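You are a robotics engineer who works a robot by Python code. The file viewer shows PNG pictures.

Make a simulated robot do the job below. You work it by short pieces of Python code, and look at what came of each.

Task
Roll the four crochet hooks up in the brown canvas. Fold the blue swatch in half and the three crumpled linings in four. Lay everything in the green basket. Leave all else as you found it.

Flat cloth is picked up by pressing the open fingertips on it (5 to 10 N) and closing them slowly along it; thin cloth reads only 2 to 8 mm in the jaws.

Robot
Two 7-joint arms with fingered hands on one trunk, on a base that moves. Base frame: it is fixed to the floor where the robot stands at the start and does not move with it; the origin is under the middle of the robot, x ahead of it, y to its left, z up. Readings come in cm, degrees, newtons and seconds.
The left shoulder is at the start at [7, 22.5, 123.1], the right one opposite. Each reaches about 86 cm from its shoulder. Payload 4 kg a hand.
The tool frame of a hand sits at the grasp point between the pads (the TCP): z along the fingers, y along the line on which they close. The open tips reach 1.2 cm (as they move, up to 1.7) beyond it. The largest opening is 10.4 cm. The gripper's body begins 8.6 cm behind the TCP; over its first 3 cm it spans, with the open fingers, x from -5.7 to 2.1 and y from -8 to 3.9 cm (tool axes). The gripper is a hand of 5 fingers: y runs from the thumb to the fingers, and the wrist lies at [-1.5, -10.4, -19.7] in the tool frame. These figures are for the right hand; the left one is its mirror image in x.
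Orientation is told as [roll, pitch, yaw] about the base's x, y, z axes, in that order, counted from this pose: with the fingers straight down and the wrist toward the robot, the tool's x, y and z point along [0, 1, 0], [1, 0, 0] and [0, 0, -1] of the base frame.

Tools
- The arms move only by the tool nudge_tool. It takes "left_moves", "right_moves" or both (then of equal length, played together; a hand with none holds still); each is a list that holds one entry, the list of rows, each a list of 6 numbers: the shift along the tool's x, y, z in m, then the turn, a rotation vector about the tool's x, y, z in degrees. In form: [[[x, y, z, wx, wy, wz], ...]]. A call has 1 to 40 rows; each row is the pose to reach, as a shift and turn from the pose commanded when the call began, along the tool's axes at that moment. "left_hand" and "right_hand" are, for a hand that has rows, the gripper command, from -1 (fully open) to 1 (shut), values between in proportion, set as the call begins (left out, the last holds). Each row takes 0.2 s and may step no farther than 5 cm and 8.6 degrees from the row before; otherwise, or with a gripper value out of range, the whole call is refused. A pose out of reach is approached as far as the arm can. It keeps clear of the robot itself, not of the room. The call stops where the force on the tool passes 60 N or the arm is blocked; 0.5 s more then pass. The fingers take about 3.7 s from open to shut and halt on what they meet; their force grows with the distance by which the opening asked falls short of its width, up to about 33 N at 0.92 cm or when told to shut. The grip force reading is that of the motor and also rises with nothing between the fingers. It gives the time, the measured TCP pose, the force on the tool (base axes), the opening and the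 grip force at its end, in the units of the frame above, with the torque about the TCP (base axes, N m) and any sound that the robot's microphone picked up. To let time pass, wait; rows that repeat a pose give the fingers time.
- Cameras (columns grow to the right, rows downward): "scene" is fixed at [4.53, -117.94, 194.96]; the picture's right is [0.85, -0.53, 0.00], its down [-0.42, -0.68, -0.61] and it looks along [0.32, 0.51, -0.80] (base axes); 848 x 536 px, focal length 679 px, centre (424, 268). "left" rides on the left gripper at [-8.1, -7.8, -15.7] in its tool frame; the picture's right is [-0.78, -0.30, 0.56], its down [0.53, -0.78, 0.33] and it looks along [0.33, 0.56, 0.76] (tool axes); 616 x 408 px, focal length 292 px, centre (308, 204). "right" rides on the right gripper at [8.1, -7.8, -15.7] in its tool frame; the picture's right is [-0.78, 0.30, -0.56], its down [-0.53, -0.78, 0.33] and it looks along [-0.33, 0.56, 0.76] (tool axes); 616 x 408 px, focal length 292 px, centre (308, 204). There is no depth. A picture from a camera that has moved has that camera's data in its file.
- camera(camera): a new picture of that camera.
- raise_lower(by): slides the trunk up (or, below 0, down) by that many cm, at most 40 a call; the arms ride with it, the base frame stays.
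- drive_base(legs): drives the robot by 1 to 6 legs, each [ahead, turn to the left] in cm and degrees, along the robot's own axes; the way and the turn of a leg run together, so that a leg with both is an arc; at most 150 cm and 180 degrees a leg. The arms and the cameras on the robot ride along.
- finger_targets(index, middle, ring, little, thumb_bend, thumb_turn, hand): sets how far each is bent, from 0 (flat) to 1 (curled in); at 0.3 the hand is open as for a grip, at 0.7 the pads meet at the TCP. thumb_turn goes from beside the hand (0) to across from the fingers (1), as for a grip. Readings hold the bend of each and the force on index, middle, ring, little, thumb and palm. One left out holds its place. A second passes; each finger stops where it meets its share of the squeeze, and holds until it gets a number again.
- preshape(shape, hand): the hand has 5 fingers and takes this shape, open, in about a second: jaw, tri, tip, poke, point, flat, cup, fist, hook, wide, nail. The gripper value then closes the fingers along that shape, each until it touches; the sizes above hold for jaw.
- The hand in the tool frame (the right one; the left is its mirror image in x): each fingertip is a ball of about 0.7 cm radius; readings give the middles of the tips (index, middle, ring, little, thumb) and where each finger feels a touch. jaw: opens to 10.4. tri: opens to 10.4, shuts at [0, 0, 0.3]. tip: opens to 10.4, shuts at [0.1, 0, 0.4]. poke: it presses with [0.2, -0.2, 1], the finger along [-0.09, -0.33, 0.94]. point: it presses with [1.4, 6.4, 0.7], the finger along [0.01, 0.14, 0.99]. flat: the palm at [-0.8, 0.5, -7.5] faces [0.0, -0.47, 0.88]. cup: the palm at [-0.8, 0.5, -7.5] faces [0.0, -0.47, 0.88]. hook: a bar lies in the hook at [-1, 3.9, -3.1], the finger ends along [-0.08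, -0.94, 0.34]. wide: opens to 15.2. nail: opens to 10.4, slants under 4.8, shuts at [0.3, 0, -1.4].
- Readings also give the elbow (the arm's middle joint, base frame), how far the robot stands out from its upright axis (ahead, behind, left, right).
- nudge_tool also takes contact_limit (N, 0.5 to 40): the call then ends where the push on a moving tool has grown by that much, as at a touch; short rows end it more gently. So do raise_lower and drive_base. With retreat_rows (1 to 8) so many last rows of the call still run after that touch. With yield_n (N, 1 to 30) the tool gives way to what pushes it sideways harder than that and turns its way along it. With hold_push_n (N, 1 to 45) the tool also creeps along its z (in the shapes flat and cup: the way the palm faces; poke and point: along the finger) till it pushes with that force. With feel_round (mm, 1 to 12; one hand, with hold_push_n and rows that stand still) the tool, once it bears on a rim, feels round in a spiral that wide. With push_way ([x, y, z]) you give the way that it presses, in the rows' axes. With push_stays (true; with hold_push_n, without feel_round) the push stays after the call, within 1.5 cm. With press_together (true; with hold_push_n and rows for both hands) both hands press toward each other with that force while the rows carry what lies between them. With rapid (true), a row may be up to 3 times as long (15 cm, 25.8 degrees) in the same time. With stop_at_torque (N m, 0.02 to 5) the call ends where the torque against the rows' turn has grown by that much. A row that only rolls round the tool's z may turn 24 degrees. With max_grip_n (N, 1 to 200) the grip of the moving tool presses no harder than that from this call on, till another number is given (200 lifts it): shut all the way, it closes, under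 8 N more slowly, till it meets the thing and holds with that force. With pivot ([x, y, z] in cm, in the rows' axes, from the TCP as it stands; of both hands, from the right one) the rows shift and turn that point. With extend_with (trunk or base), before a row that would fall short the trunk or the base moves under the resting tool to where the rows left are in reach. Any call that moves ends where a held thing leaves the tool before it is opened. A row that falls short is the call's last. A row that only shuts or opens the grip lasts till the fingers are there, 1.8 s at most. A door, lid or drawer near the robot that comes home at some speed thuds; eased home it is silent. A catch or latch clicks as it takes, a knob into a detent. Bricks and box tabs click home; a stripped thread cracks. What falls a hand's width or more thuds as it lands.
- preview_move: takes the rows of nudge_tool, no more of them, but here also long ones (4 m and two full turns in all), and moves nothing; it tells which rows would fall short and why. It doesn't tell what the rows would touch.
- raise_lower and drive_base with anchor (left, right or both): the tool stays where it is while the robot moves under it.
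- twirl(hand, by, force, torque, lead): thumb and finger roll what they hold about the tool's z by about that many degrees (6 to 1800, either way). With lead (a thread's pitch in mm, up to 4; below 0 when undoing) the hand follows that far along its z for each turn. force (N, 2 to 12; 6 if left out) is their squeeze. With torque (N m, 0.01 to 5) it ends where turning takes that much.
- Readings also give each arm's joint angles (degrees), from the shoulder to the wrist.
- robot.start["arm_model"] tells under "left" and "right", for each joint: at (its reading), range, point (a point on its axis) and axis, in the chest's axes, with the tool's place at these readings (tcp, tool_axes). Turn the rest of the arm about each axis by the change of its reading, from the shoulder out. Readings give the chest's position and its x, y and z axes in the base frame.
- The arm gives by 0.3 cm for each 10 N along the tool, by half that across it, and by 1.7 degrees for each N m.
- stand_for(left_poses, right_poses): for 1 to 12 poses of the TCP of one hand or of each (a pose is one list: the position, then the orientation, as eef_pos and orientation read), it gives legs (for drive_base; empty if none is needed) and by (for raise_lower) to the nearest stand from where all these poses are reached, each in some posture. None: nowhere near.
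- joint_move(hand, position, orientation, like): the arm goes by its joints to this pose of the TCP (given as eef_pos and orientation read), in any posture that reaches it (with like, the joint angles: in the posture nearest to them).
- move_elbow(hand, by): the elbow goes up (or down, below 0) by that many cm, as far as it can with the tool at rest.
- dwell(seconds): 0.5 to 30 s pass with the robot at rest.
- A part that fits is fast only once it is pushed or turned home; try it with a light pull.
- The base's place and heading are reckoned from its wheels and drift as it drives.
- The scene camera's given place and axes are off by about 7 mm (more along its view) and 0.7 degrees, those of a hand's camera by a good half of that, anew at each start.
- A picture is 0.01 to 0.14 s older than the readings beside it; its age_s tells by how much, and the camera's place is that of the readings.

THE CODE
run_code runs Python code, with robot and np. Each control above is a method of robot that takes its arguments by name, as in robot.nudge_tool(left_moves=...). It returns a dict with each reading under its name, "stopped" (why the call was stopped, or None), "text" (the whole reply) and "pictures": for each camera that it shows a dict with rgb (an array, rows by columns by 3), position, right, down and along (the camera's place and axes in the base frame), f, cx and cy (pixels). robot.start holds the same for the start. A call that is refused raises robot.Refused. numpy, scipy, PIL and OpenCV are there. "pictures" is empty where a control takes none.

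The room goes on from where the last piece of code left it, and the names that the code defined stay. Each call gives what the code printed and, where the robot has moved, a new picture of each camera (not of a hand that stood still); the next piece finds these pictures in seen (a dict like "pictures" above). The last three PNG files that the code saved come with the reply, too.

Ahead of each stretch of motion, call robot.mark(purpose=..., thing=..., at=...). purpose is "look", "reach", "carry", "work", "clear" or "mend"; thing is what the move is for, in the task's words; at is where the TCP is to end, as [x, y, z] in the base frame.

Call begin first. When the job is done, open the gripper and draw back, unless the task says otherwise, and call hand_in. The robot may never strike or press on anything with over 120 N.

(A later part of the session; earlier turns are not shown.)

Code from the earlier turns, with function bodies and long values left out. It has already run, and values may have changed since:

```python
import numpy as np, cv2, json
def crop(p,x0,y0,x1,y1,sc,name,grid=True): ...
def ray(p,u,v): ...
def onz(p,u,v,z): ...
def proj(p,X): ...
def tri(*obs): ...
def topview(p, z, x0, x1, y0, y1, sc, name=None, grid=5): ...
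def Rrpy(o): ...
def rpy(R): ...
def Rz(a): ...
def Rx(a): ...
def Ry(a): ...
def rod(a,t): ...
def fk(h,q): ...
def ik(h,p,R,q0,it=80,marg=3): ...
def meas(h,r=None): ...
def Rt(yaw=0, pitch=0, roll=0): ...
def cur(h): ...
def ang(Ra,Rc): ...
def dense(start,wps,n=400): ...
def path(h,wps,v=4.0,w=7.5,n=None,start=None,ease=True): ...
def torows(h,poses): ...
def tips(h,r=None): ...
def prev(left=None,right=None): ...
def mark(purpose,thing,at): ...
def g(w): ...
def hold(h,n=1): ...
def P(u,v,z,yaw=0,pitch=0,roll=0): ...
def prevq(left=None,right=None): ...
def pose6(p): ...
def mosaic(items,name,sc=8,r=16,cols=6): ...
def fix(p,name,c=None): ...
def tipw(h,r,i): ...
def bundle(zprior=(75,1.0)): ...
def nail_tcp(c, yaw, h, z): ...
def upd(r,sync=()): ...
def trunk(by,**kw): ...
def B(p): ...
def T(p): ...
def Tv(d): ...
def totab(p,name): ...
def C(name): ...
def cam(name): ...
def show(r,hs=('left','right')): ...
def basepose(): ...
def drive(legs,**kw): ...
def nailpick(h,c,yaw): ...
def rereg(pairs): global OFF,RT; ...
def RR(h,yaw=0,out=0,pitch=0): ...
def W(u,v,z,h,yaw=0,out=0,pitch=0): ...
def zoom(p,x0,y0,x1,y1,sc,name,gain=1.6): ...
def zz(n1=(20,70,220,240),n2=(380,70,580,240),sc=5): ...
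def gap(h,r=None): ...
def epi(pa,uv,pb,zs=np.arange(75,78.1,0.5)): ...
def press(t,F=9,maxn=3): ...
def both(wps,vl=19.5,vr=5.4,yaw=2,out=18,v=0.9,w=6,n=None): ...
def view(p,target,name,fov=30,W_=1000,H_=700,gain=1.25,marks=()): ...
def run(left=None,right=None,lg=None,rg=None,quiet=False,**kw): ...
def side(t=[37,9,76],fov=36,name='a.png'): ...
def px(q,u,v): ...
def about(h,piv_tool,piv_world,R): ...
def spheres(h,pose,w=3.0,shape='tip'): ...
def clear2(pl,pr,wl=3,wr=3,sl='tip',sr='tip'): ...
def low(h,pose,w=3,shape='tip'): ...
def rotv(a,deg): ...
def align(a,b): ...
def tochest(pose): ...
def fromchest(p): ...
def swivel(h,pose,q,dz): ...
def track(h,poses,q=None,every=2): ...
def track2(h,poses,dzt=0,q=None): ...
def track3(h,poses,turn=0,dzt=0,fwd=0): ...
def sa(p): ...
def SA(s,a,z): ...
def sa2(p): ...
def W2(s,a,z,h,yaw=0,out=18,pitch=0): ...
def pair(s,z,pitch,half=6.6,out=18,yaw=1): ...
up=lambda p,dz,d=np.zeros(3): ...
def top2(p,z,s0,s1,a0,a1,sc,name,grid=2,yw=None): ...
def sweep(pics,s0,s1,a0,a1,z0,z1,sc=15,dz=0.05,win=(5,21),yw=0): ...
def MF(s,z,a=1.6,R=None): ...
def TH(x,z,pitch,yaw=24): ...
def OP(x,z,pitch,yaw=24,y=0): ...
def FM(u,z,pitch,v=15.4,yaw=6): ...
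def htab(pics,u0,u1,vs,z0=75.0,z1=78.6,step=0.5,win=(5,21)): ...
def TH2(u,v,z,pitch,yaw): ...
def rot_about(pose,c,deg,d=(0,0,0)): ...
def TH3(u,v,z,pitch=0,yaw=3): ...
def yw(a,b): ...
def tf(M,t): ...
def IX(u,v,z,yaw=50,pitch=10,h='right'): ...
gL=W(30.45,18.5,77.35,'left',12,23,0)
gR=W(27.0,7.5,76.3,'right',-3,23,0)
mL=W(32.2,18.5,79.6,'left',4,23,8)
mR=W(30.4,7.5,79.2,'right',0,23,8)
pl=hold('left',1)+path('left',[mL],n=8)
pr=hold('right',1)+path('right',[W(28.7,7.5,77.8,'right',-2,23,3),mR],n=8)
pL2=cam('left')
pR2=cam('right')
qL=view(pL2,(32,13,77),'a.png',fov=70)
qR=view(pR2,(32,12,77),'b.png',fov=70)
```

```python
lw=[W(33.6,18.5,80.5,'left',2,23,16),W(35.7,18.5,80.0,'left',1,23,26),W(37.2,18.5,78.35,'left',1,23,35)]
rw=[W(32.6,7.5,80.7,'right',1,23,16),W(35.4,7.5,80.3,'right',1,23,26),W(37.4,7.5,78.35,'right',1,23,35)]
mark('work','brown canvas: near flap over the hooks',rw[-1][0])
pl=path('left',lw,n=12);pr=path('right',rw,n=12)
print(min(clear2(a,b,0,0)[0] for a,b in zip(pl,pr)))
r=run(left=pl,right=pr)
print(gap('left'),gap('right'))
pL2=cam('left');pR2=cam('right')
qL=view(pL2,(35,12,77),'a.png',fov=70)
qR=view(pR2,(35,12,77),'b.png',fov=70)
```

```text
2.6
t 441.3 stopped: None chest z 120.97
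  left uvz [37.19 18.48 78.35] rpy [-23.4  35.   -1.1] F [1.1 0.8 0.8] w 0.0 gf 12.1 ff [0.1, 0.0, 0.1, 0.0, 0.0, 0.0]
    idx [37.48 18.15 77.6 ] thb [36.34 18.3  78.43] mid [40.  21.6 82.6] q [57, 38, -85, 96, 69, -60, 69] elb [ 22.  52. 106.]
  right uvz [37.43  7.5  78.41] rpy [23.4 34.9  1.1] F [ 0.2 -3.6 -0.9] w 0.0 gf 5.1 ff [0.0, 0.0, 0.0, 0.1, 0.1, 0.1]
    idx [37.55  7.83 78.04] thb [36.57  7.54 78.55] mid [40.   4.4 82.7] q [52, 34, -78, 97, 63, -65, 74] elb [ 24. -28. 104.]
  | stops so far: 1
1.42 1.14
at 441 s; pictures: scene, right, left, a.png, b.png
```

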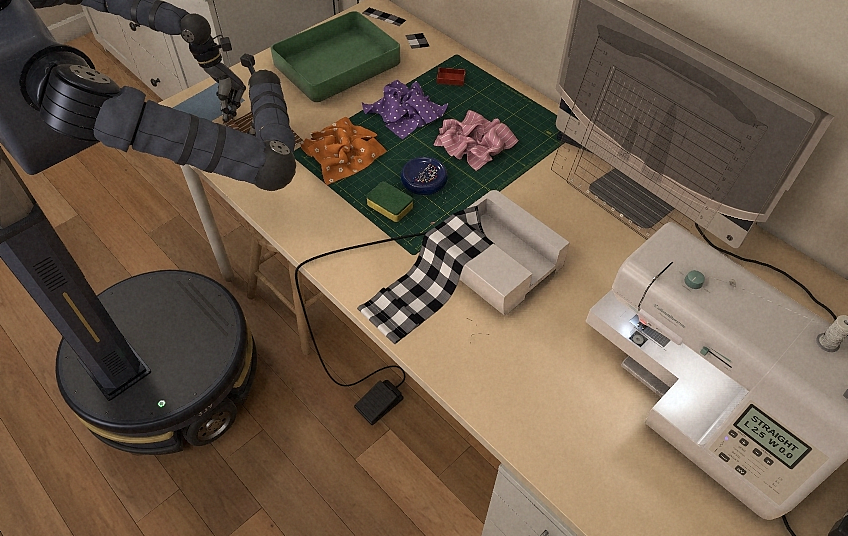

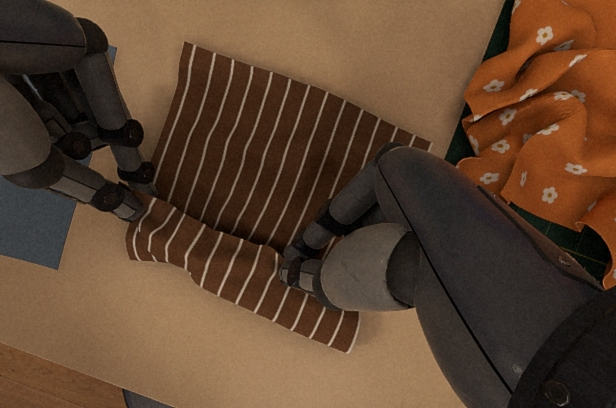

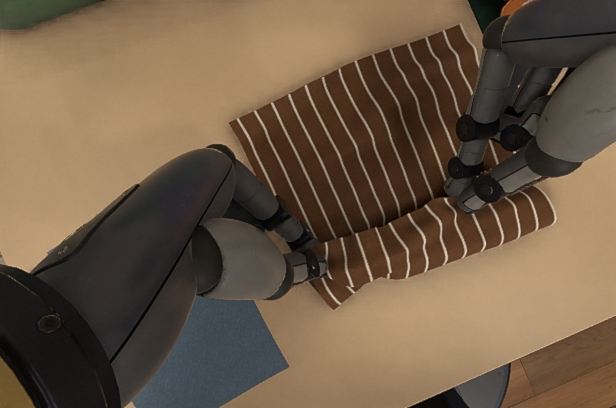

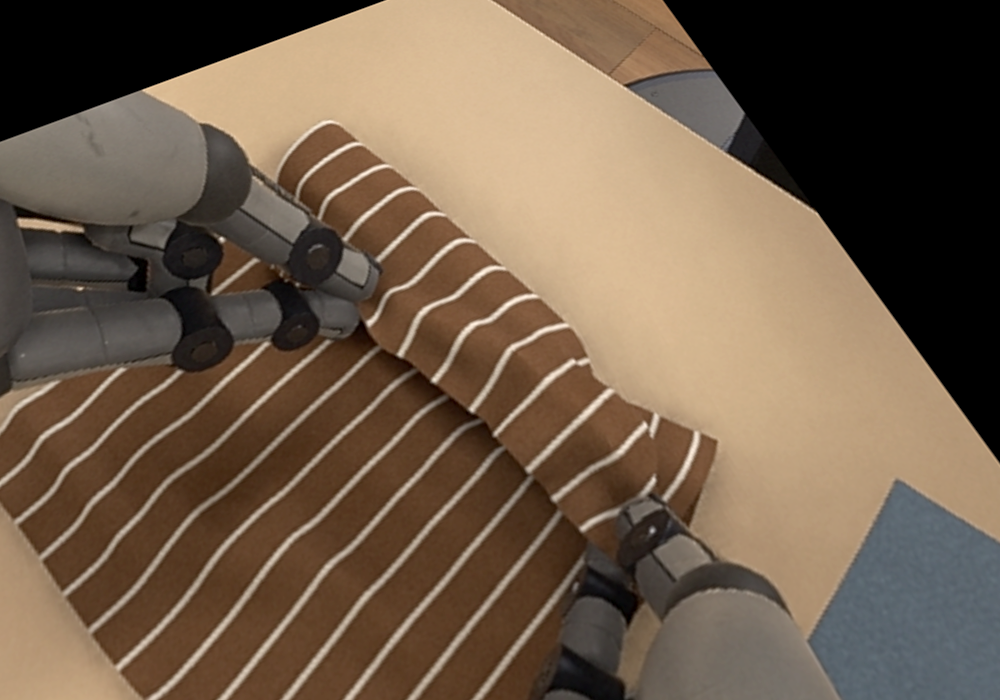

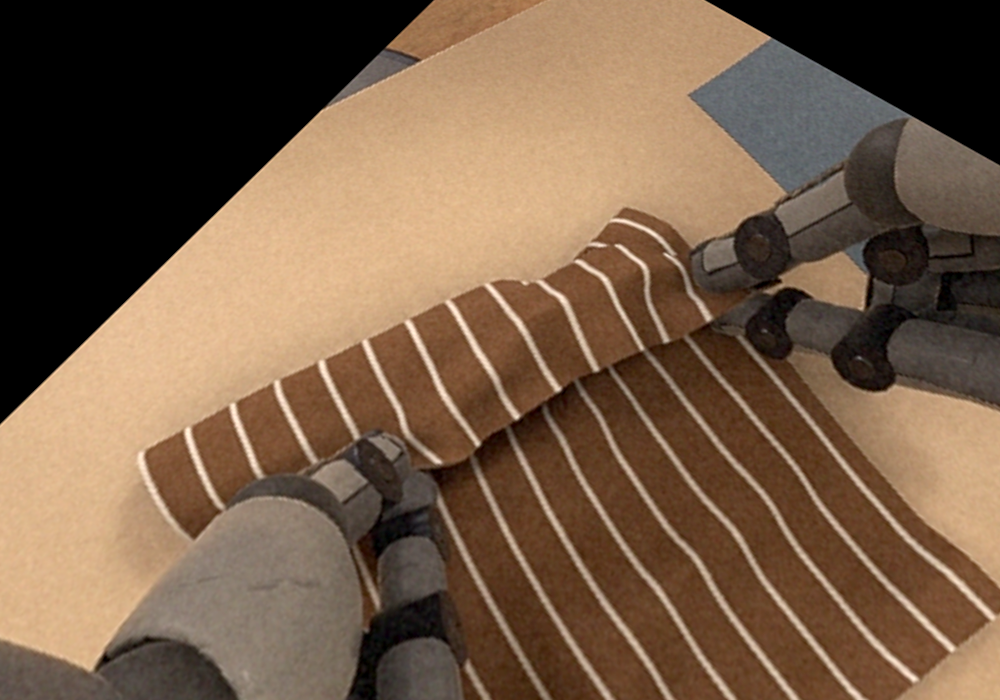

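```python
topview(pL2,77.4,28,52,-2,24,34,'a.png',grid=2);topview(pR2,77.4,28,52,-2,24,34,'b.png',grid=2)
htab([pL2,pR2],31.5,39,[4,6,9,10.5,12,13.5,15,16.5])
```

```text
u        4.0    6.0    9.0   10.5   12.0   13.5   15.0   16.5
 39.0      -      -  77.80  77.85  75.00  75.00  77.80  77.85
 38.5      -      -  77.85  77.95  78.00  75.10  77.80  77.80
 38.0      -      -  75.00  78.00  75.35  75.35  77.80  75.00
 37.5      -  78.55  75.05  75.15  75.40  75.45  75.05  75.00
 37.0      -      -  77.85  75.05  75.15  75.35  78.10  77.45
 36.5      -      -  77.80  77.85  77.50      -  78.20  77.50
 36.0      -  76.50      -  78.15      -  75.00  78.25  77.60
 35.5      -      -      -      -  78.30  78.40  78.35  77.90
 35.0      -  77.70  77.45      -      -  75.00  75.00  75.15
 34.5  77.50  77.70  77.55  77.60  75.05  75.10  75.10  75.10
 34.0  77.40  77.60  77.60  77.65  77.65  75.10  75.15  75.20
 33.5  77.30  77.55  77.55  77.55      -      -      -      -
 33.0  77.10  77.20      -      -      -      -      -  75.95
 32.5      -      -      -      -      -      -      -      -
 32.0      -      -      -      -      -      -      -      -
 31.5      -      -      -      -      -      -      -      -
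at 441 s; pictures: a.png, b.png
```

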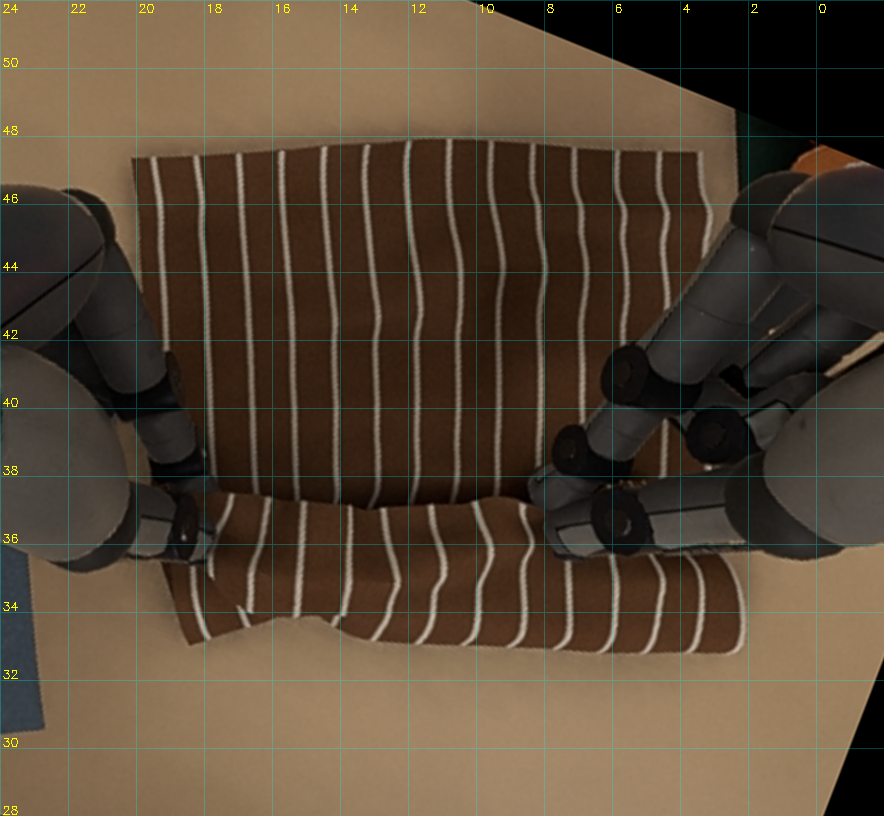

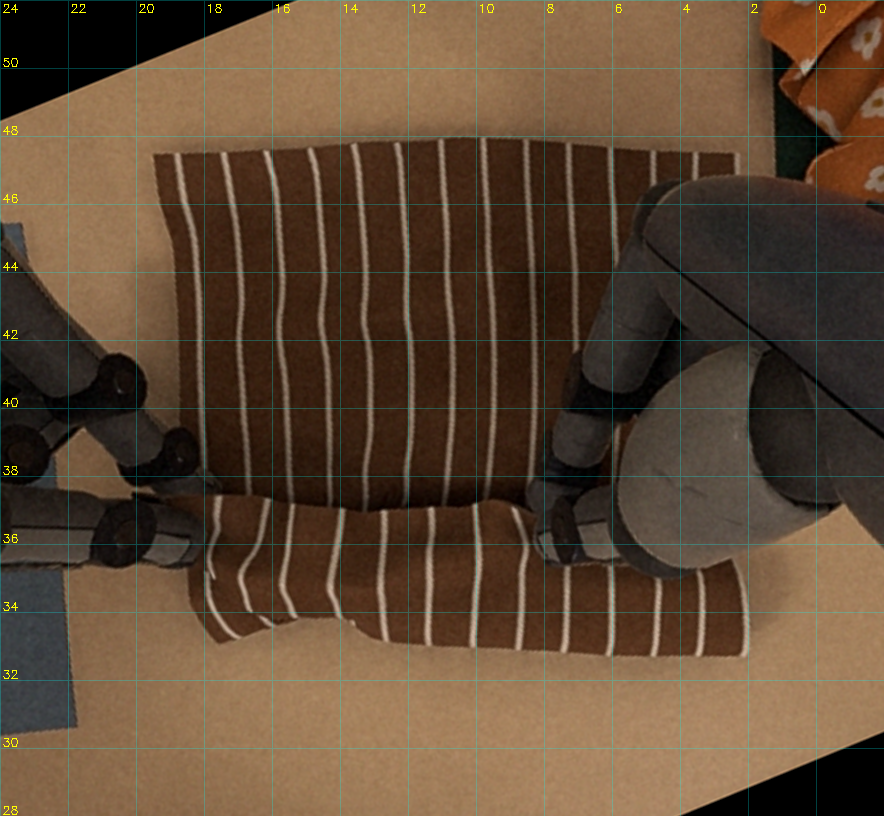

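```python
cl,cr=cur('left'),cur('right')
lw=[W(38.0,18.2,78.7,'left',1,23,30),W(38.0,17.5,80.2,'left',1,23,20)]
rw=[W(38.1,7.2,78.7,'right',1,23,30),W(38.0,6.5,80.2,'right',1,23,20)]
mark('clear','brown canvas: near flap',rw[-1][0])
pl=hold('left',4)+path('left',lw,n=7);pr=hold('right',4)+path('right',rw,n=7)
r=run(left=pl,right=pr,lg=g(3.0),rg=g(3.0))
pL2=cam('left');pR2=cam('right')
topview(pL2,77.4,28,52,-2,24,34,'a.png',grid=2);topview(pR2,77.4,28,52,-2,24,34,'b.png',grid=2)
print(pL2['position'],pR2['position'])
```

```text
t 444.4 stopped: None chest z 120.97
  left uvz [37.98 17.52 80.21] rpy [-23.   19.6  -1. ] F [ 0.3  2.5 -1.1] w 3.12 gf 0.0 ff [0.1, 0.0, 0.1, 0.0, 0.0, 0.0]
    idx [39.95 17.37 79.11] thb [35.64 17.45 80.64] mid [39.1 20.1 84.1] q [55, 41, -85, 107, 48, -56, 80] elb [ 20.  54. 106.]
  right uvz [38.06  6.54 80.25] rpy [23.3 19.7  1.1] F [-0.2 -1.1 -2.1] w 3.23 gf 0.0 ff [0.0, 0.0, 0.0, 0.0, 0.1, 0.0]
    idx [39.98  6.76 79.1 ] thb [35.76  6.64 80.79] mid [39.   3.9 84.1] q [49, 40, -78, 109, 45, -61, 82] elb [ 22. -31. 104.]
  | stops so far: 1
[36.42507952 16.23364395 99.08053473] [37.01508649  7.27551411 98.4957338 ]
at 444 s; pictures: scene, right, left, a.png, b.png
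```

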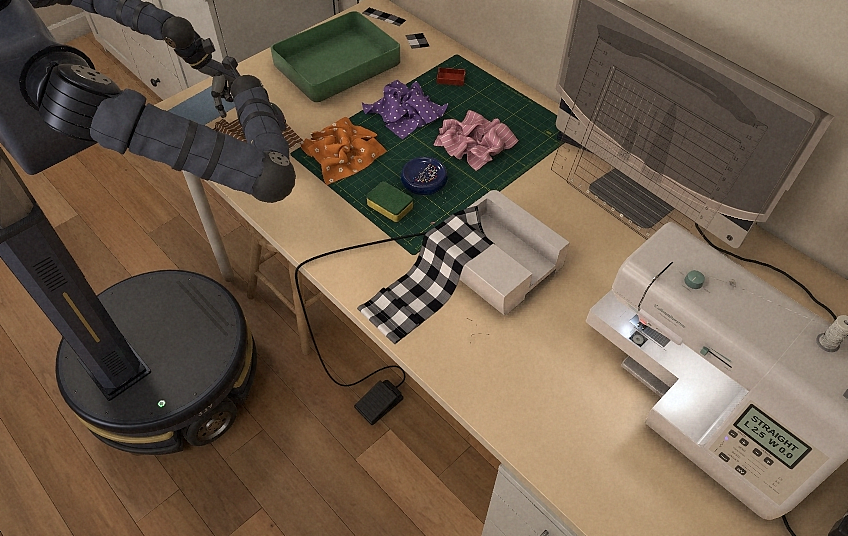

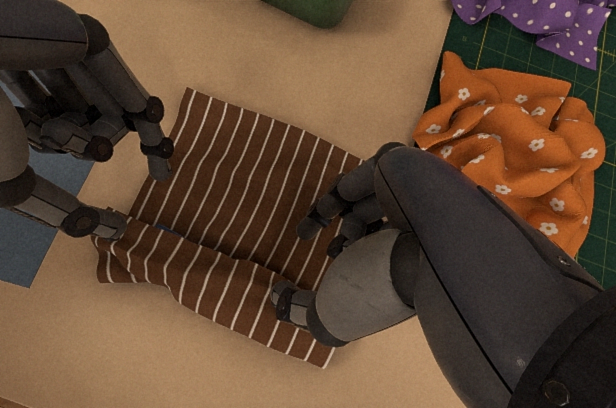

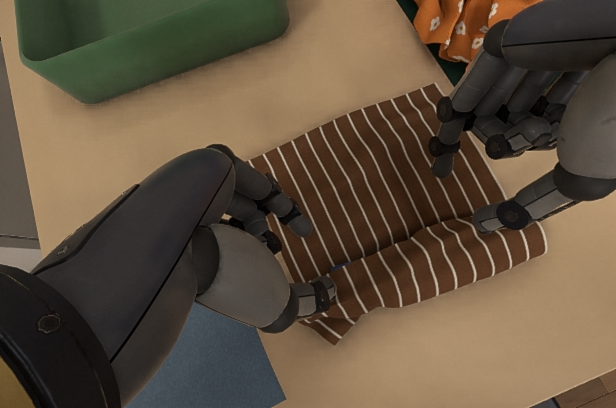

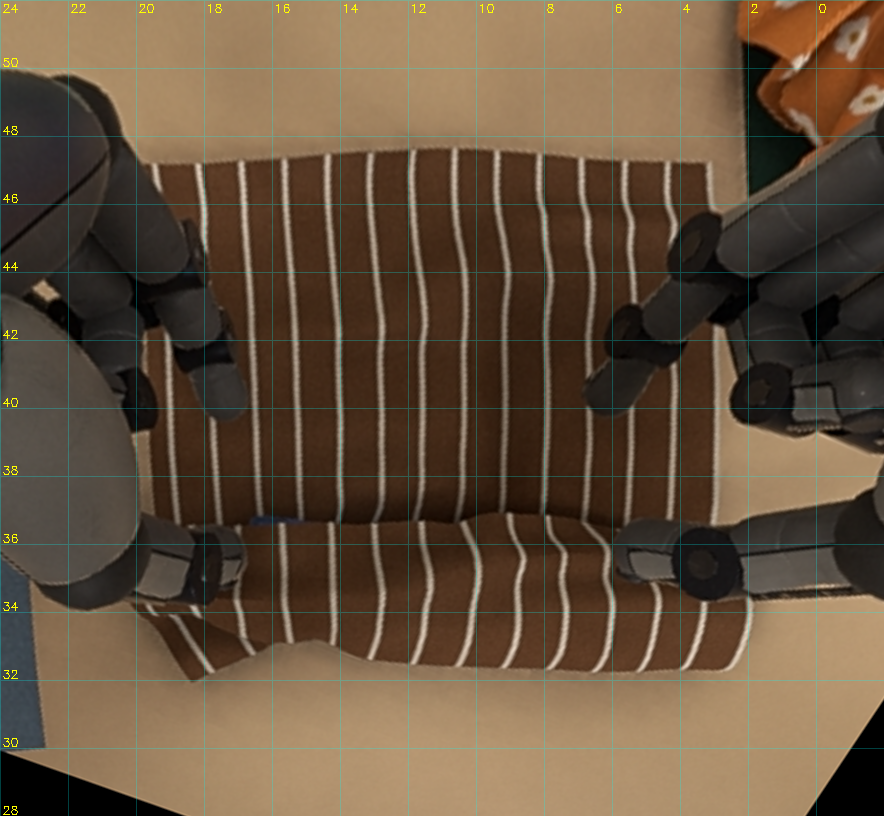

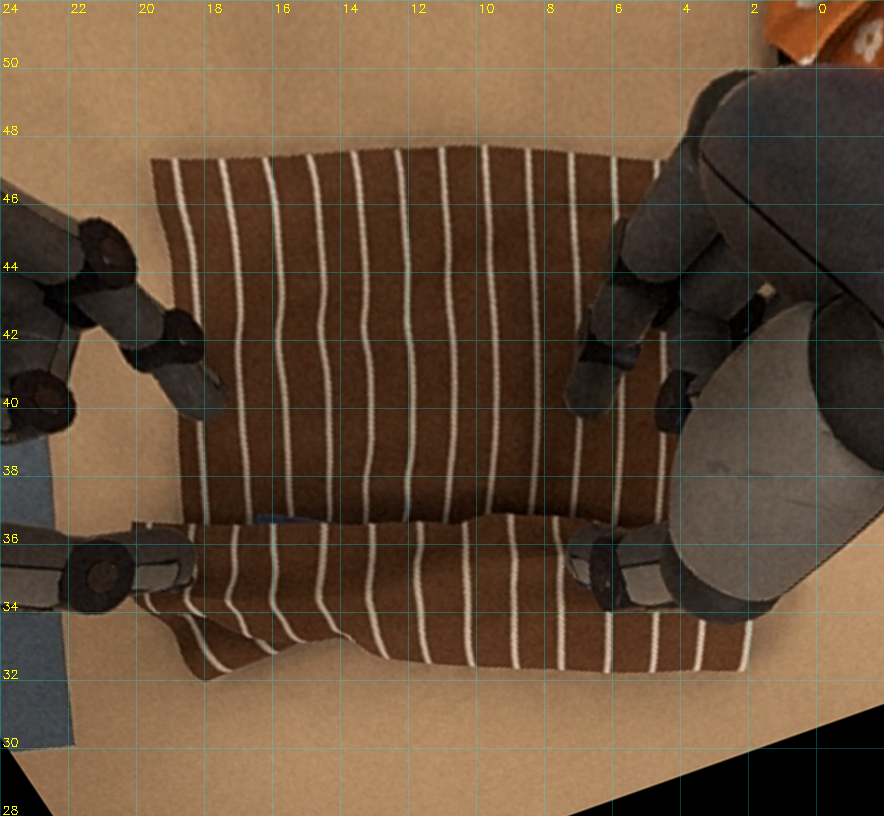

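```python
topview(pL2,75.2,40,54,-1,24,36,'a.png',grid=2);topview(pR2,75.2,40,54,-1,24,36,'b.png',grid=2)
htab([pL2,pR2],41,49.5,[6.5,7.8,9,10.5,12,13.3,14.7,16,17.3,18.7,20],z1=76.8,win=(5,21))
```

```text
u        6.5    7.8    9.0   10.5   12.0   13.3   14.7   16.0   17.3   18.7   20.0
 49.5      -      -      -      -      -      -      -      -      -      -      -
 49.0      -      -  75.00  75.00      -      -      -      -      -      -      -
 48.5      -  75.00  75.00  75.00  75.10  75.20  75.35  76.30      -      -      -
 48.0      -      -      -  75.00  75.00  75.00  75.05  75.20  75.45  75.50      -
 47.5      -      -      -      -      -      -  75.00  75.00  75.15  75.50      -
 47.0  75.00  75.00      -      -      -      -  75.00  75.00  75.00  75.45      -
 46.5  75.10  75.05  75.00      -      -      -  75.00  75.00  75.00  75.35      -
 46.0  75.10  75.10  75.10  75.00      -  75.00  75.00  75.00  75.00  75.05      -
 45.5  75.15  75.20  75.25  75.05  75.00  75.00  75.00  75.00  75.00  75.20      -
 45.0  75.25  75.35  75.40  75.25  75.00  75.00  75.00  75.00  75.00      -      -
 44.5  75.35  75.35  75.40  75.35  75.05  75.00  75.00  75.00  75.00  75.00      -
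 44.0  75.20  75.20  75.25  75.40  75.20  75.05  75.00  75.00  75.00      -      -
 43.5  75.00  75.00  75.05  75.45  75.35  75.25  75.25  75.15      -      -      -
 43.0  75.00  75.00  75.00  75.30  75.45  75.45  75.40  75.35      -      -      -
 42.5      -      -  75.00  75.00  75.20  75.35  75.40  75.40      -      -      -
 42.0  75.10      -      -  75.00  75.00  75.05  75.20  75.35      -      -      -
 41.5      -      -  75.00  75.00  75.00  75.00  75.05  75.25      -      -      -
 41.0      -      -  75.00  75.00  75.00  75.00  75.00  75.15      -      -      -
at 444 s; pictures: a.png, b.png
```

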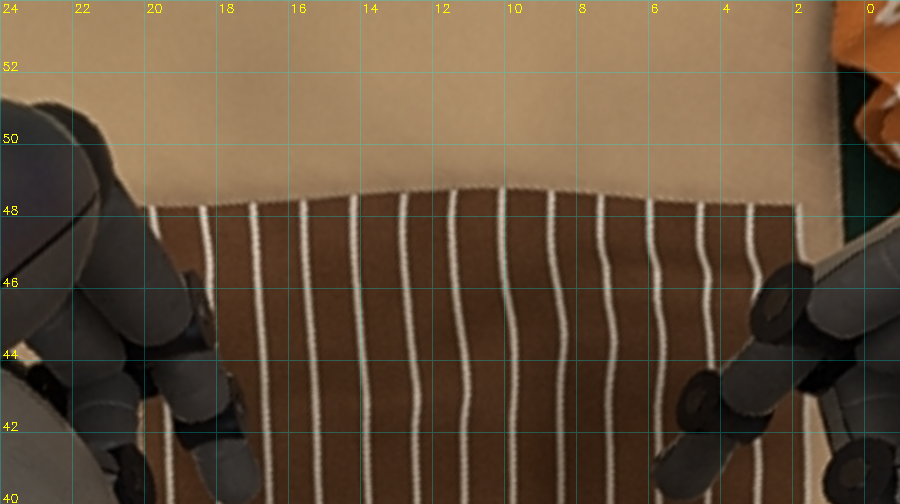

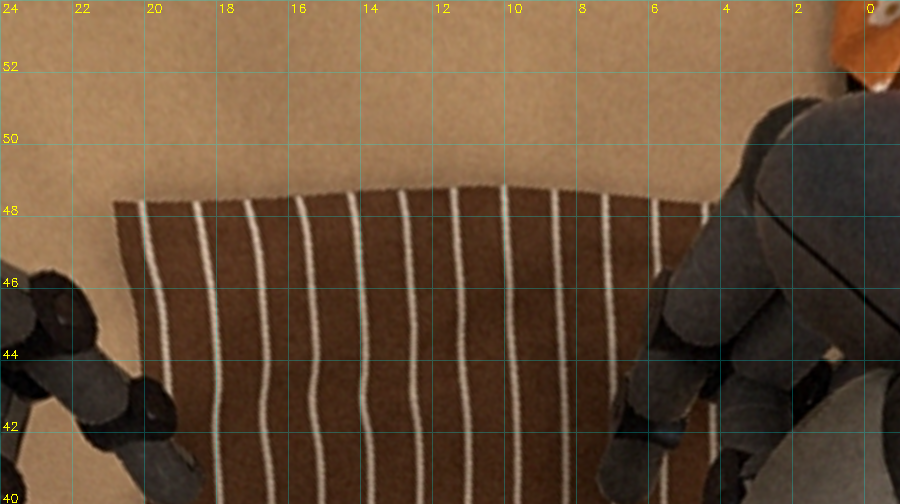

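```python
g0=W(47.7,18.9,76.62,'left',1,23,15); g1=W(46.9,18.9,76.32,'left',1,23,15)
hR=W(46.0,7.4,79.8,'right',1,23,10)
mark('reach','brown canvas: far edge',g1[0])
pl=path('left',[W(45,18.7,79.8,'left',1,23,16),up(g0,1.6),g0],n=13);pr=path('right',[hR],n=13)
print(min(clear2(a,b,2,3)[0] for a,b in zip(pl,pr)));track('left',pl,every=6);track('right',pr,every=12)
r=run(left=pl,right=pr,lg=g(2.0))
pL2=cam('left');pR2=cam('right')
qR=view(pR2,(47,18,76),'a.png',fov=40)
qL=view(pL2,(47,17,76),'b.png',fov=50)
```

```text
2.6
0 [ 55  41 -85 107  49 -56  80] err 0.0 elb(chest) [ 29.  43. -15.] wr [ 42.  15. -21.]
6 [ 58  38 -84  96  53 -51  72] err 0.0 elb(chest) [ 30.  41. -14.] wr [ 47.  16. -21.]
12 [ 57  34 -85  85  55 -45  66] err 0.0 elb(chest) [ 31.  39. -16.] wr [ 50.  16. -25.]
0 [ 49  40 -78 108  45 -61  82] err 0.0 elb(chest) [ 27. -42. -17.] wr [ 41. -14. -21.]
12 [ 51  35 -78  97  39 -54  78] err 0.0 elb(chest) [ 29. -40. -17.] wr [ 46. -14. -22.]
t 447.3 stopped: None chest z 121.01
  left uvz [47.7  18.86 76.67] rpy [-23.   14.6  -0.7] F [1.  1.7 1. ] w 1.96 gf 0.1 ff [0.3, 0.1, 0.1, 0.0, 0.0, 0.1]
    idx [49.22 18.72 75.85] thb [45.87 18.76 76.83] mid [48.4 21.5 80.7] q [56, 34, -84, 85, 53, -46, 67] elb [ 23.  50. 105.]
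  right uvz [46.    7.42 79.86] rpy [23.2 10.2  1. ] F [ 0.7 -1.6 -2.1] w 3.23 gf 0.0 ff [0.1, 0.0, 0.0, 0.0, 0.0, 0.0]
    idx [48.09  7.64 79.05] thb [43.64  7.52 80.02] mid [46.3  4.8 83.8] q [51, 35, -78, 97, 39, -54, 78] elb [ 23. -28. 104.]
  | stops so far: 1
at 447 s; pictures: scene, right, left, a.png, b.png
```

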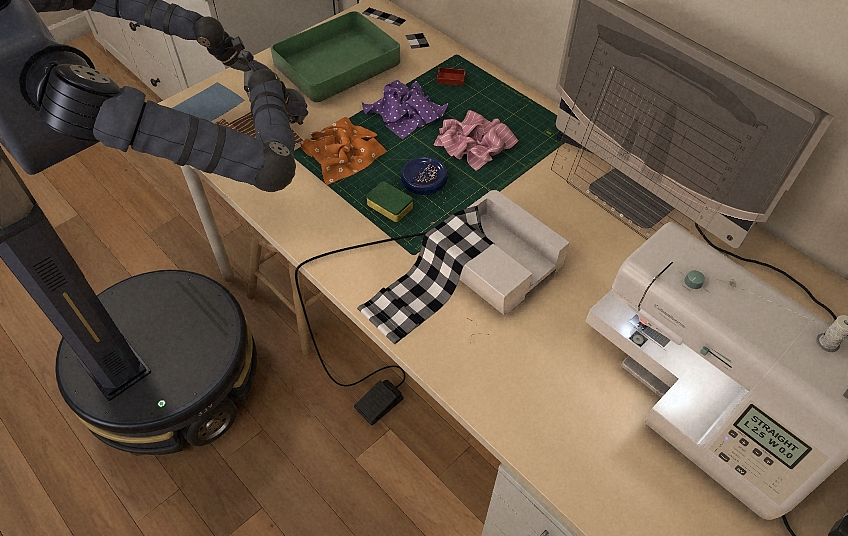

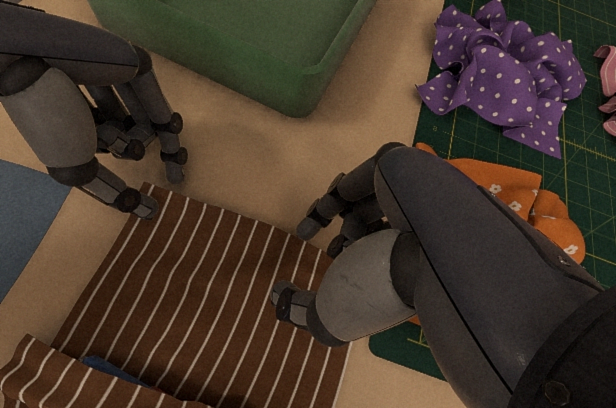

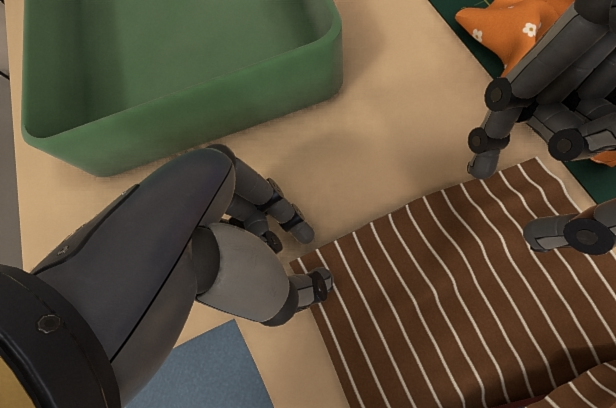

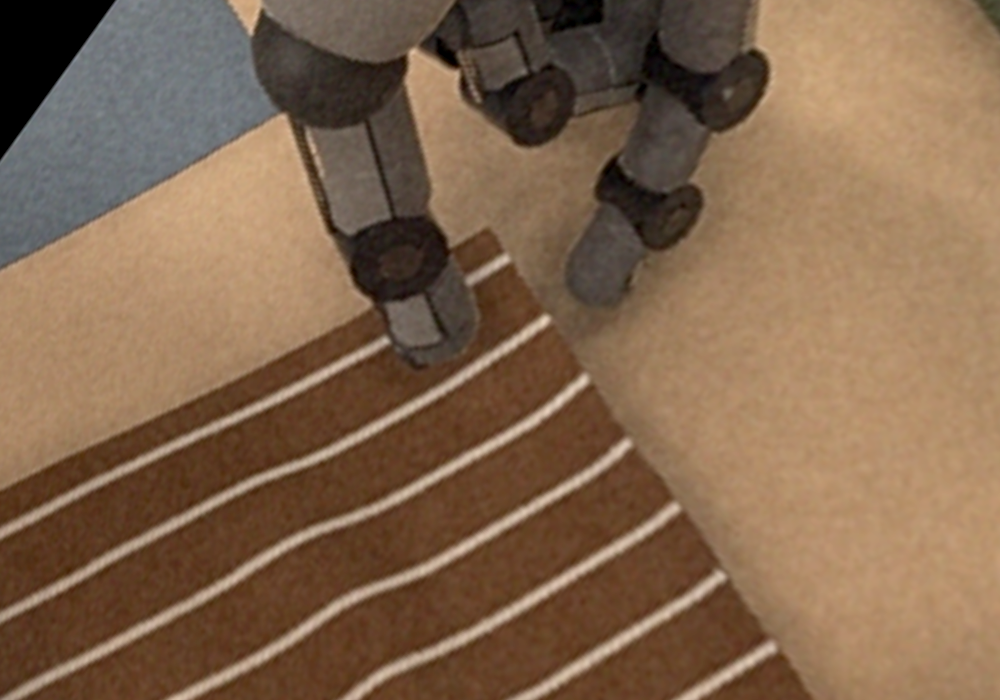

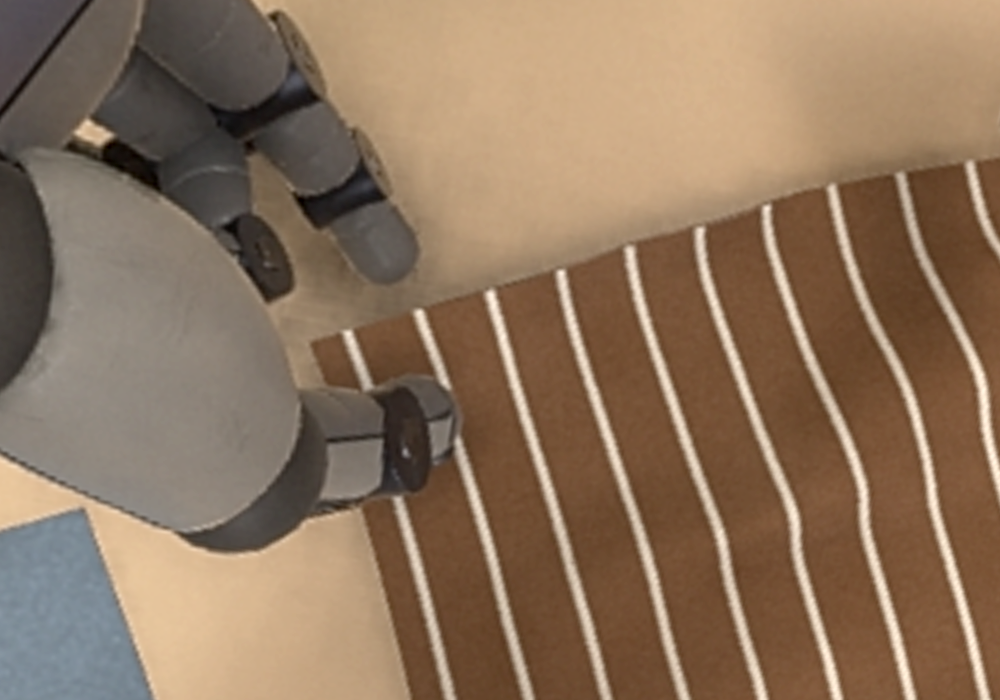

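```python
print(tri((qR,509,258),(qL,347,331)),tri((qR,549,319),(qL,419,310)),tri((qR,588,376),(qL,490,290)),tri((qR,775,647),(qL,766,206)))
print('tip',tri((qR,597,277),(qL,385,252)))
topview(pR2,77.4,32,52,0,24,36,'a.png',grid=2);topview(pL2,76.3,32,52,0,24,36,'b.png',grid=2)
print(pL2['position'],pR2['position'])
```

```text
(array([48.  , 19.64, 75.96]), [0.03, 0.03]) (array([48.12, 18.28, 75.73]), [0.02, 0.02]) (array([48.18, 16.92, 75.81]), [0.02, 0.02]) (array([48.69, 11.37, 75.27]), [0.01, 0.01])
tip (array([49.34, 18.67, 75.7 ]), [0.02, 0.02])
[44.51997937 17.5669916  95.33151195] [41.9591181   8.13882618 97.66959972]
at 447 s; pictures: a.png, b.png
```

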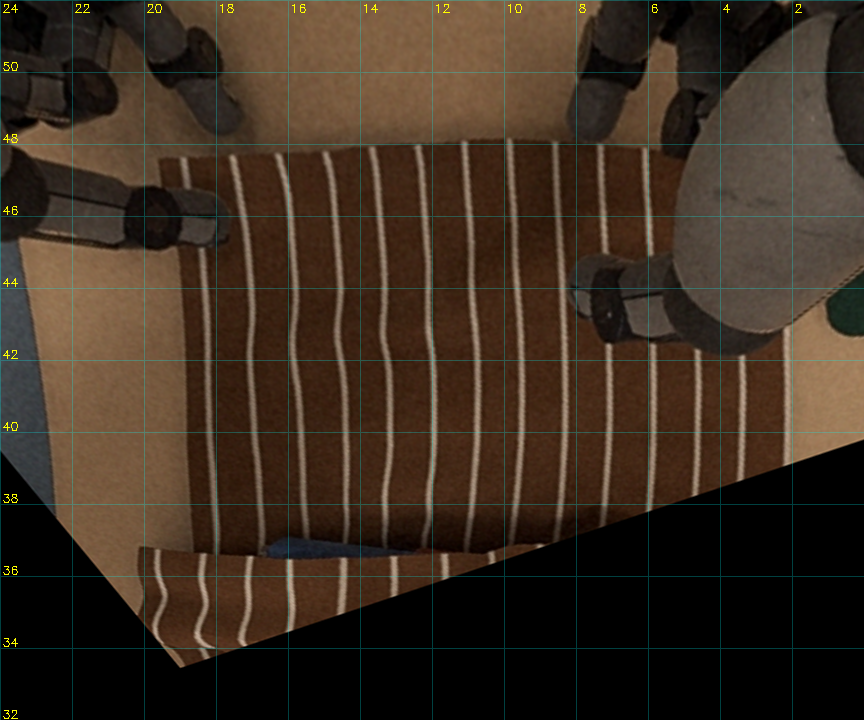

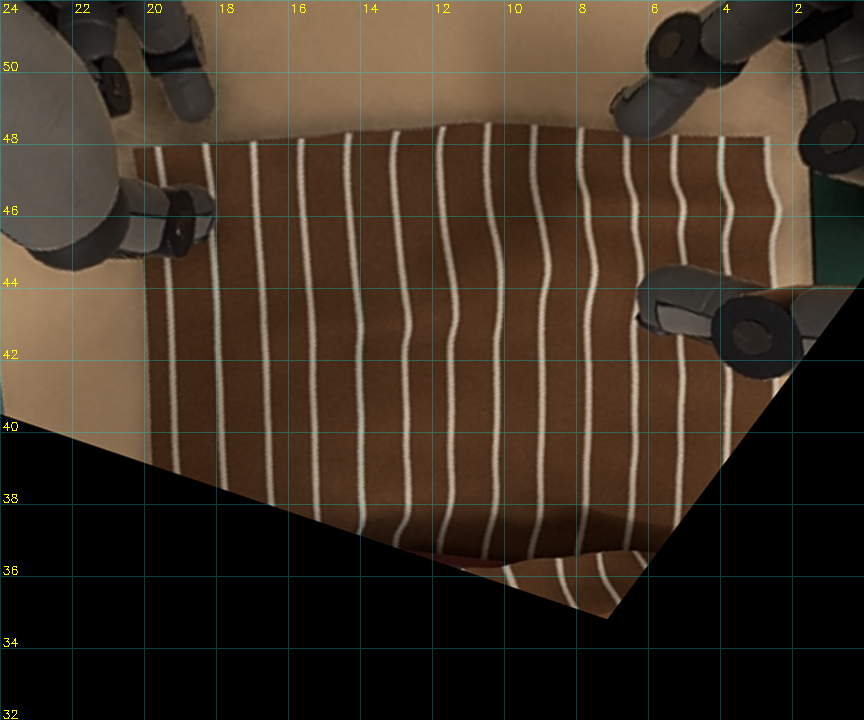

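```python
R_=g0[1]
seq=[(47.5,76.52),(47.1,76.5),(46.7,76.5),(46.45,76.5)]
r=run(left=[(np.array([u,18.9,z]),R_) for u,z in seq],quiet=True)
seq=[(46.45+0.45*min(1,(i+1)/7),76.5-0.15*min(1,(i+1)/7)) for i in range(11)]
r=run(left=[(np.array([u,18.9,z]),R_) for u,z in seq],lg=1,max_grip_n=7.9)
print(gap('left'))
pL2=cam('left');pR2=cam('right')
qR=view(pR2,(47,17,76),'a.png',fov=40)
```

```text
t 452.2 stopped: None chest z 120.98
  left uvz [46.91 18.9  76.47] rpy [-23.   14.6  -0.7] F [0.3 2.  0.2] w 0.0 gf 7.6 ff [0.0, 0.1, 0.1, 0.1, 0.0, 0.1]
    idx [47.34 18.53 75.97] thb [46.   18.69 76.2 ] mid [48.1 22.  81.5] q [56, 34, -86, 87, 52, -45, 69] elb [ 22.  51. 106.]
  | stops so far: 1
1.37
at 452 s; pictures: scene, left, a.png
```

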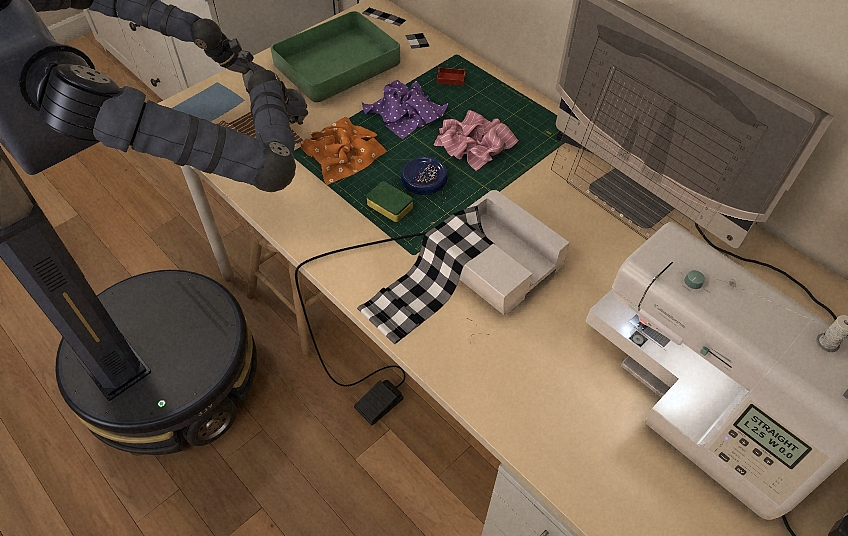

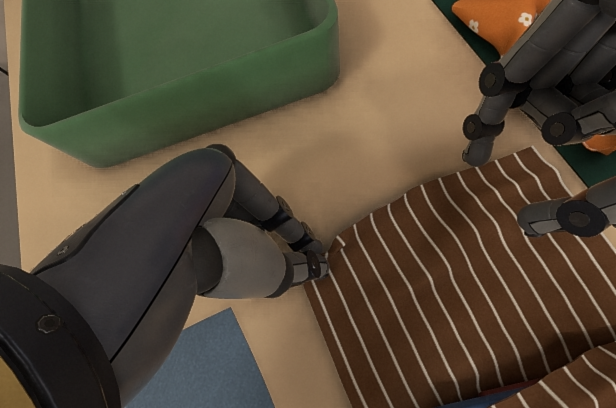

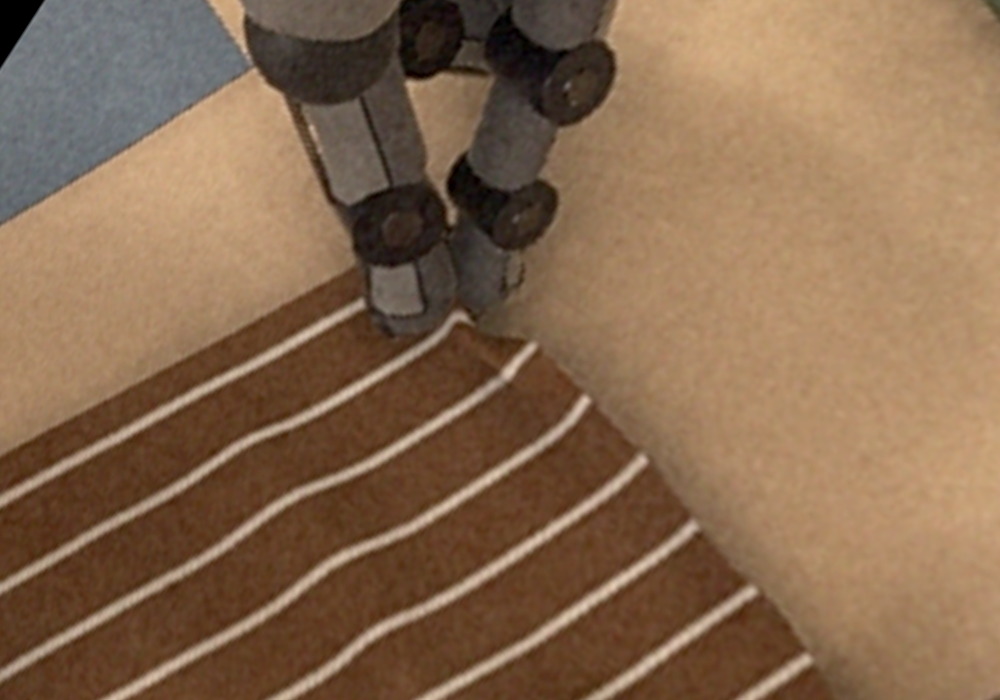

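```python
mL=W(45.0,18.9,80.6,'left',1,23,5)
mark('work','brown canvas: far flap over the hooks',mL[0])
pl=hold('left',1)+path('left',[W(46.4,18.9,78.3,'left',1,23,11),mL],n=8)
print(min(clear2(a,cur('right'),0,3)[0] for a in pl))
r=run(left=pl,lg=1,max_grip_n=12)
print(gap('left'))
pL2=cam('left');pR2=cam('right')
qR=view(pR2,(45,15,77),'a.png',fov=60);qL=view(pL2,(45,11,77),'b.png',fov=60)
```

```text
3.1
t 454.3 stopped: None chest z 120.97
  left uvz [44.91 18.84 80.63] rpy [-22.8   4.7  -1. ] F [1.1 0.8 0.1] w 0.0 gf 12.6 ff [0.0, 0.1, 0.0, 0.0, 0.1, 0.0]
    idx [45.43 18.42 80.15] thb [44.3  18.74 80.33] mid [45.2 21.9 85.8] q [54, 41, -83, 102, 34, -48, 80] elb [ 20.  54. 105.]
  | stops so far: 1
1.19
at 454 s; pictures: scene, left, a.png, b.png
```

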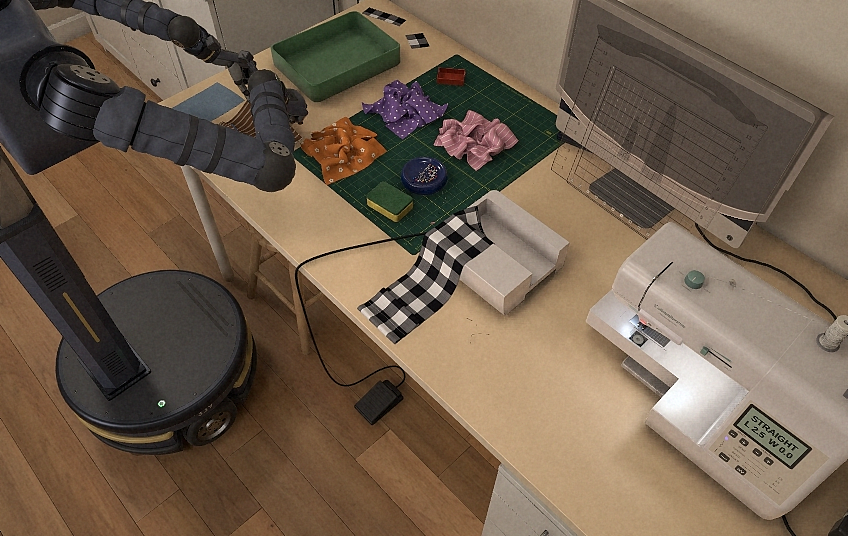

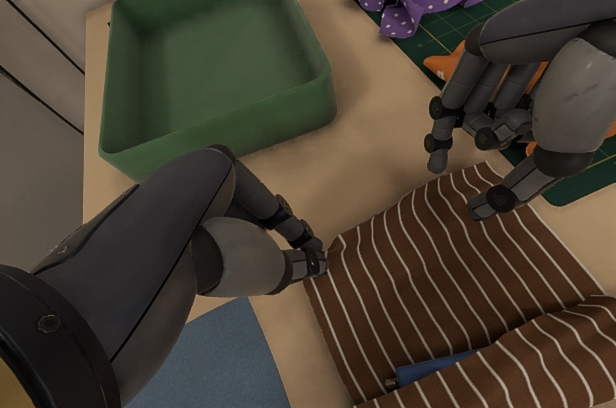

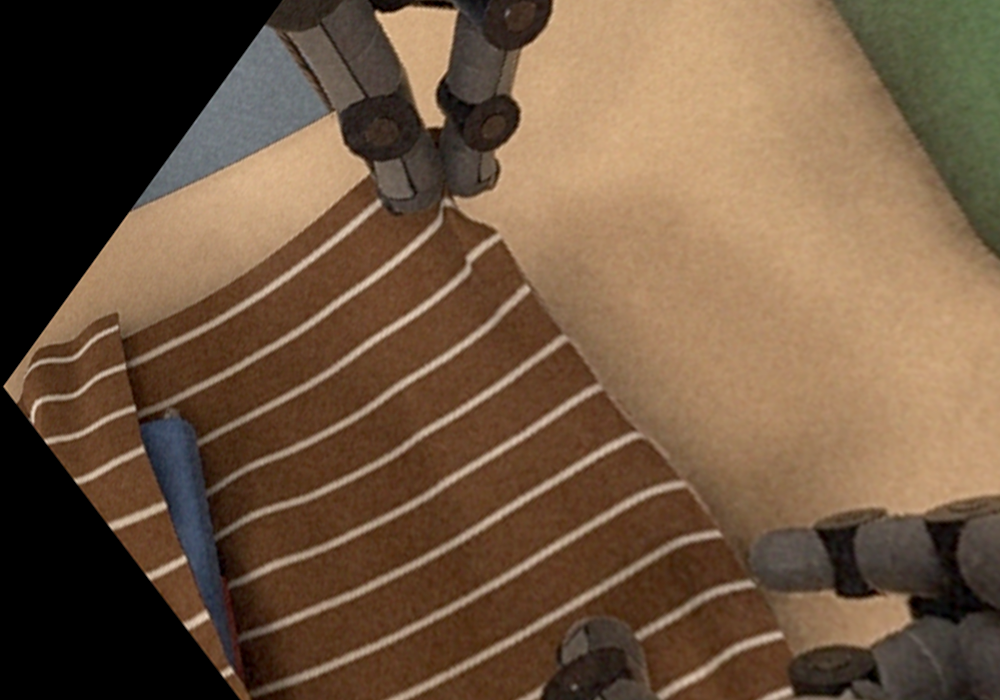

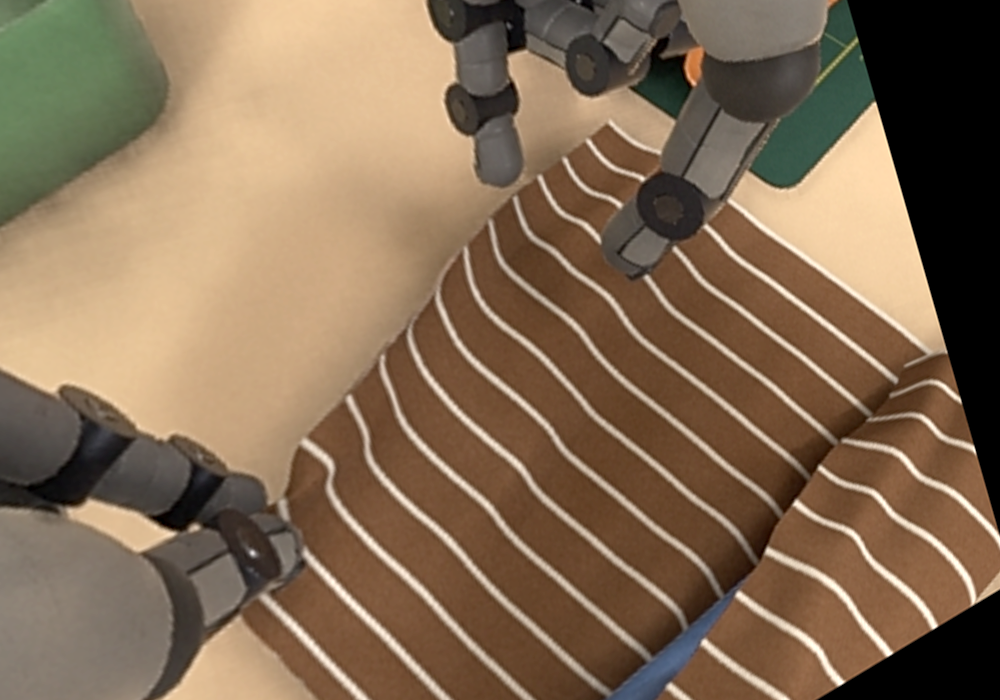

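```python
a=[(499,236),(528,289),(566,339),(600,387),(645,436),(687,484),(720,535),(752,583),(783,635)]
b=[(301,441),(349,396),(382,357),(412,323),(439,284),(466,247),(491,219),(515,197),(539,177)]
for i,(x,y) in enumerate(zip(a,b)):print('s%d'%(i+3),tri((qR,*x),(qL,*y)))
topview(pL2,77.4,30,50,0,24,36,'a.png',grid=2);topview(pR2,77.4,30,50,0,24,36,'b.png',grid=2)
```

```text
s3 (array([45.7 , 16.57, 79.97]), [0.03, 0.03])
s4 (array([45.75, 15.11, 79.93]), [0.03, 0.03])
s5 (array([46.12, 13.83, 79.44]), [0.02, 0.02])
s6 (array([46.43, 12.61, 79.01]), [0.03, 0.03])
s7 (array([46.93, 11.25, 78.57]), [0.02, 0.02])
s8 (array([47.33,  9.91, 78.34]), [0.0, 0.0])
s9 (array([47.61,  8.64, 77.92]), [0.04, 0.04])
s10 (array([47.89,  7.41, 77.38]), [0.03, 0.03])
s11 (array([48.16,  6.08, 76.72]), [0.03, 0.03])
at 454 s; pictures: a.png, b.png
```

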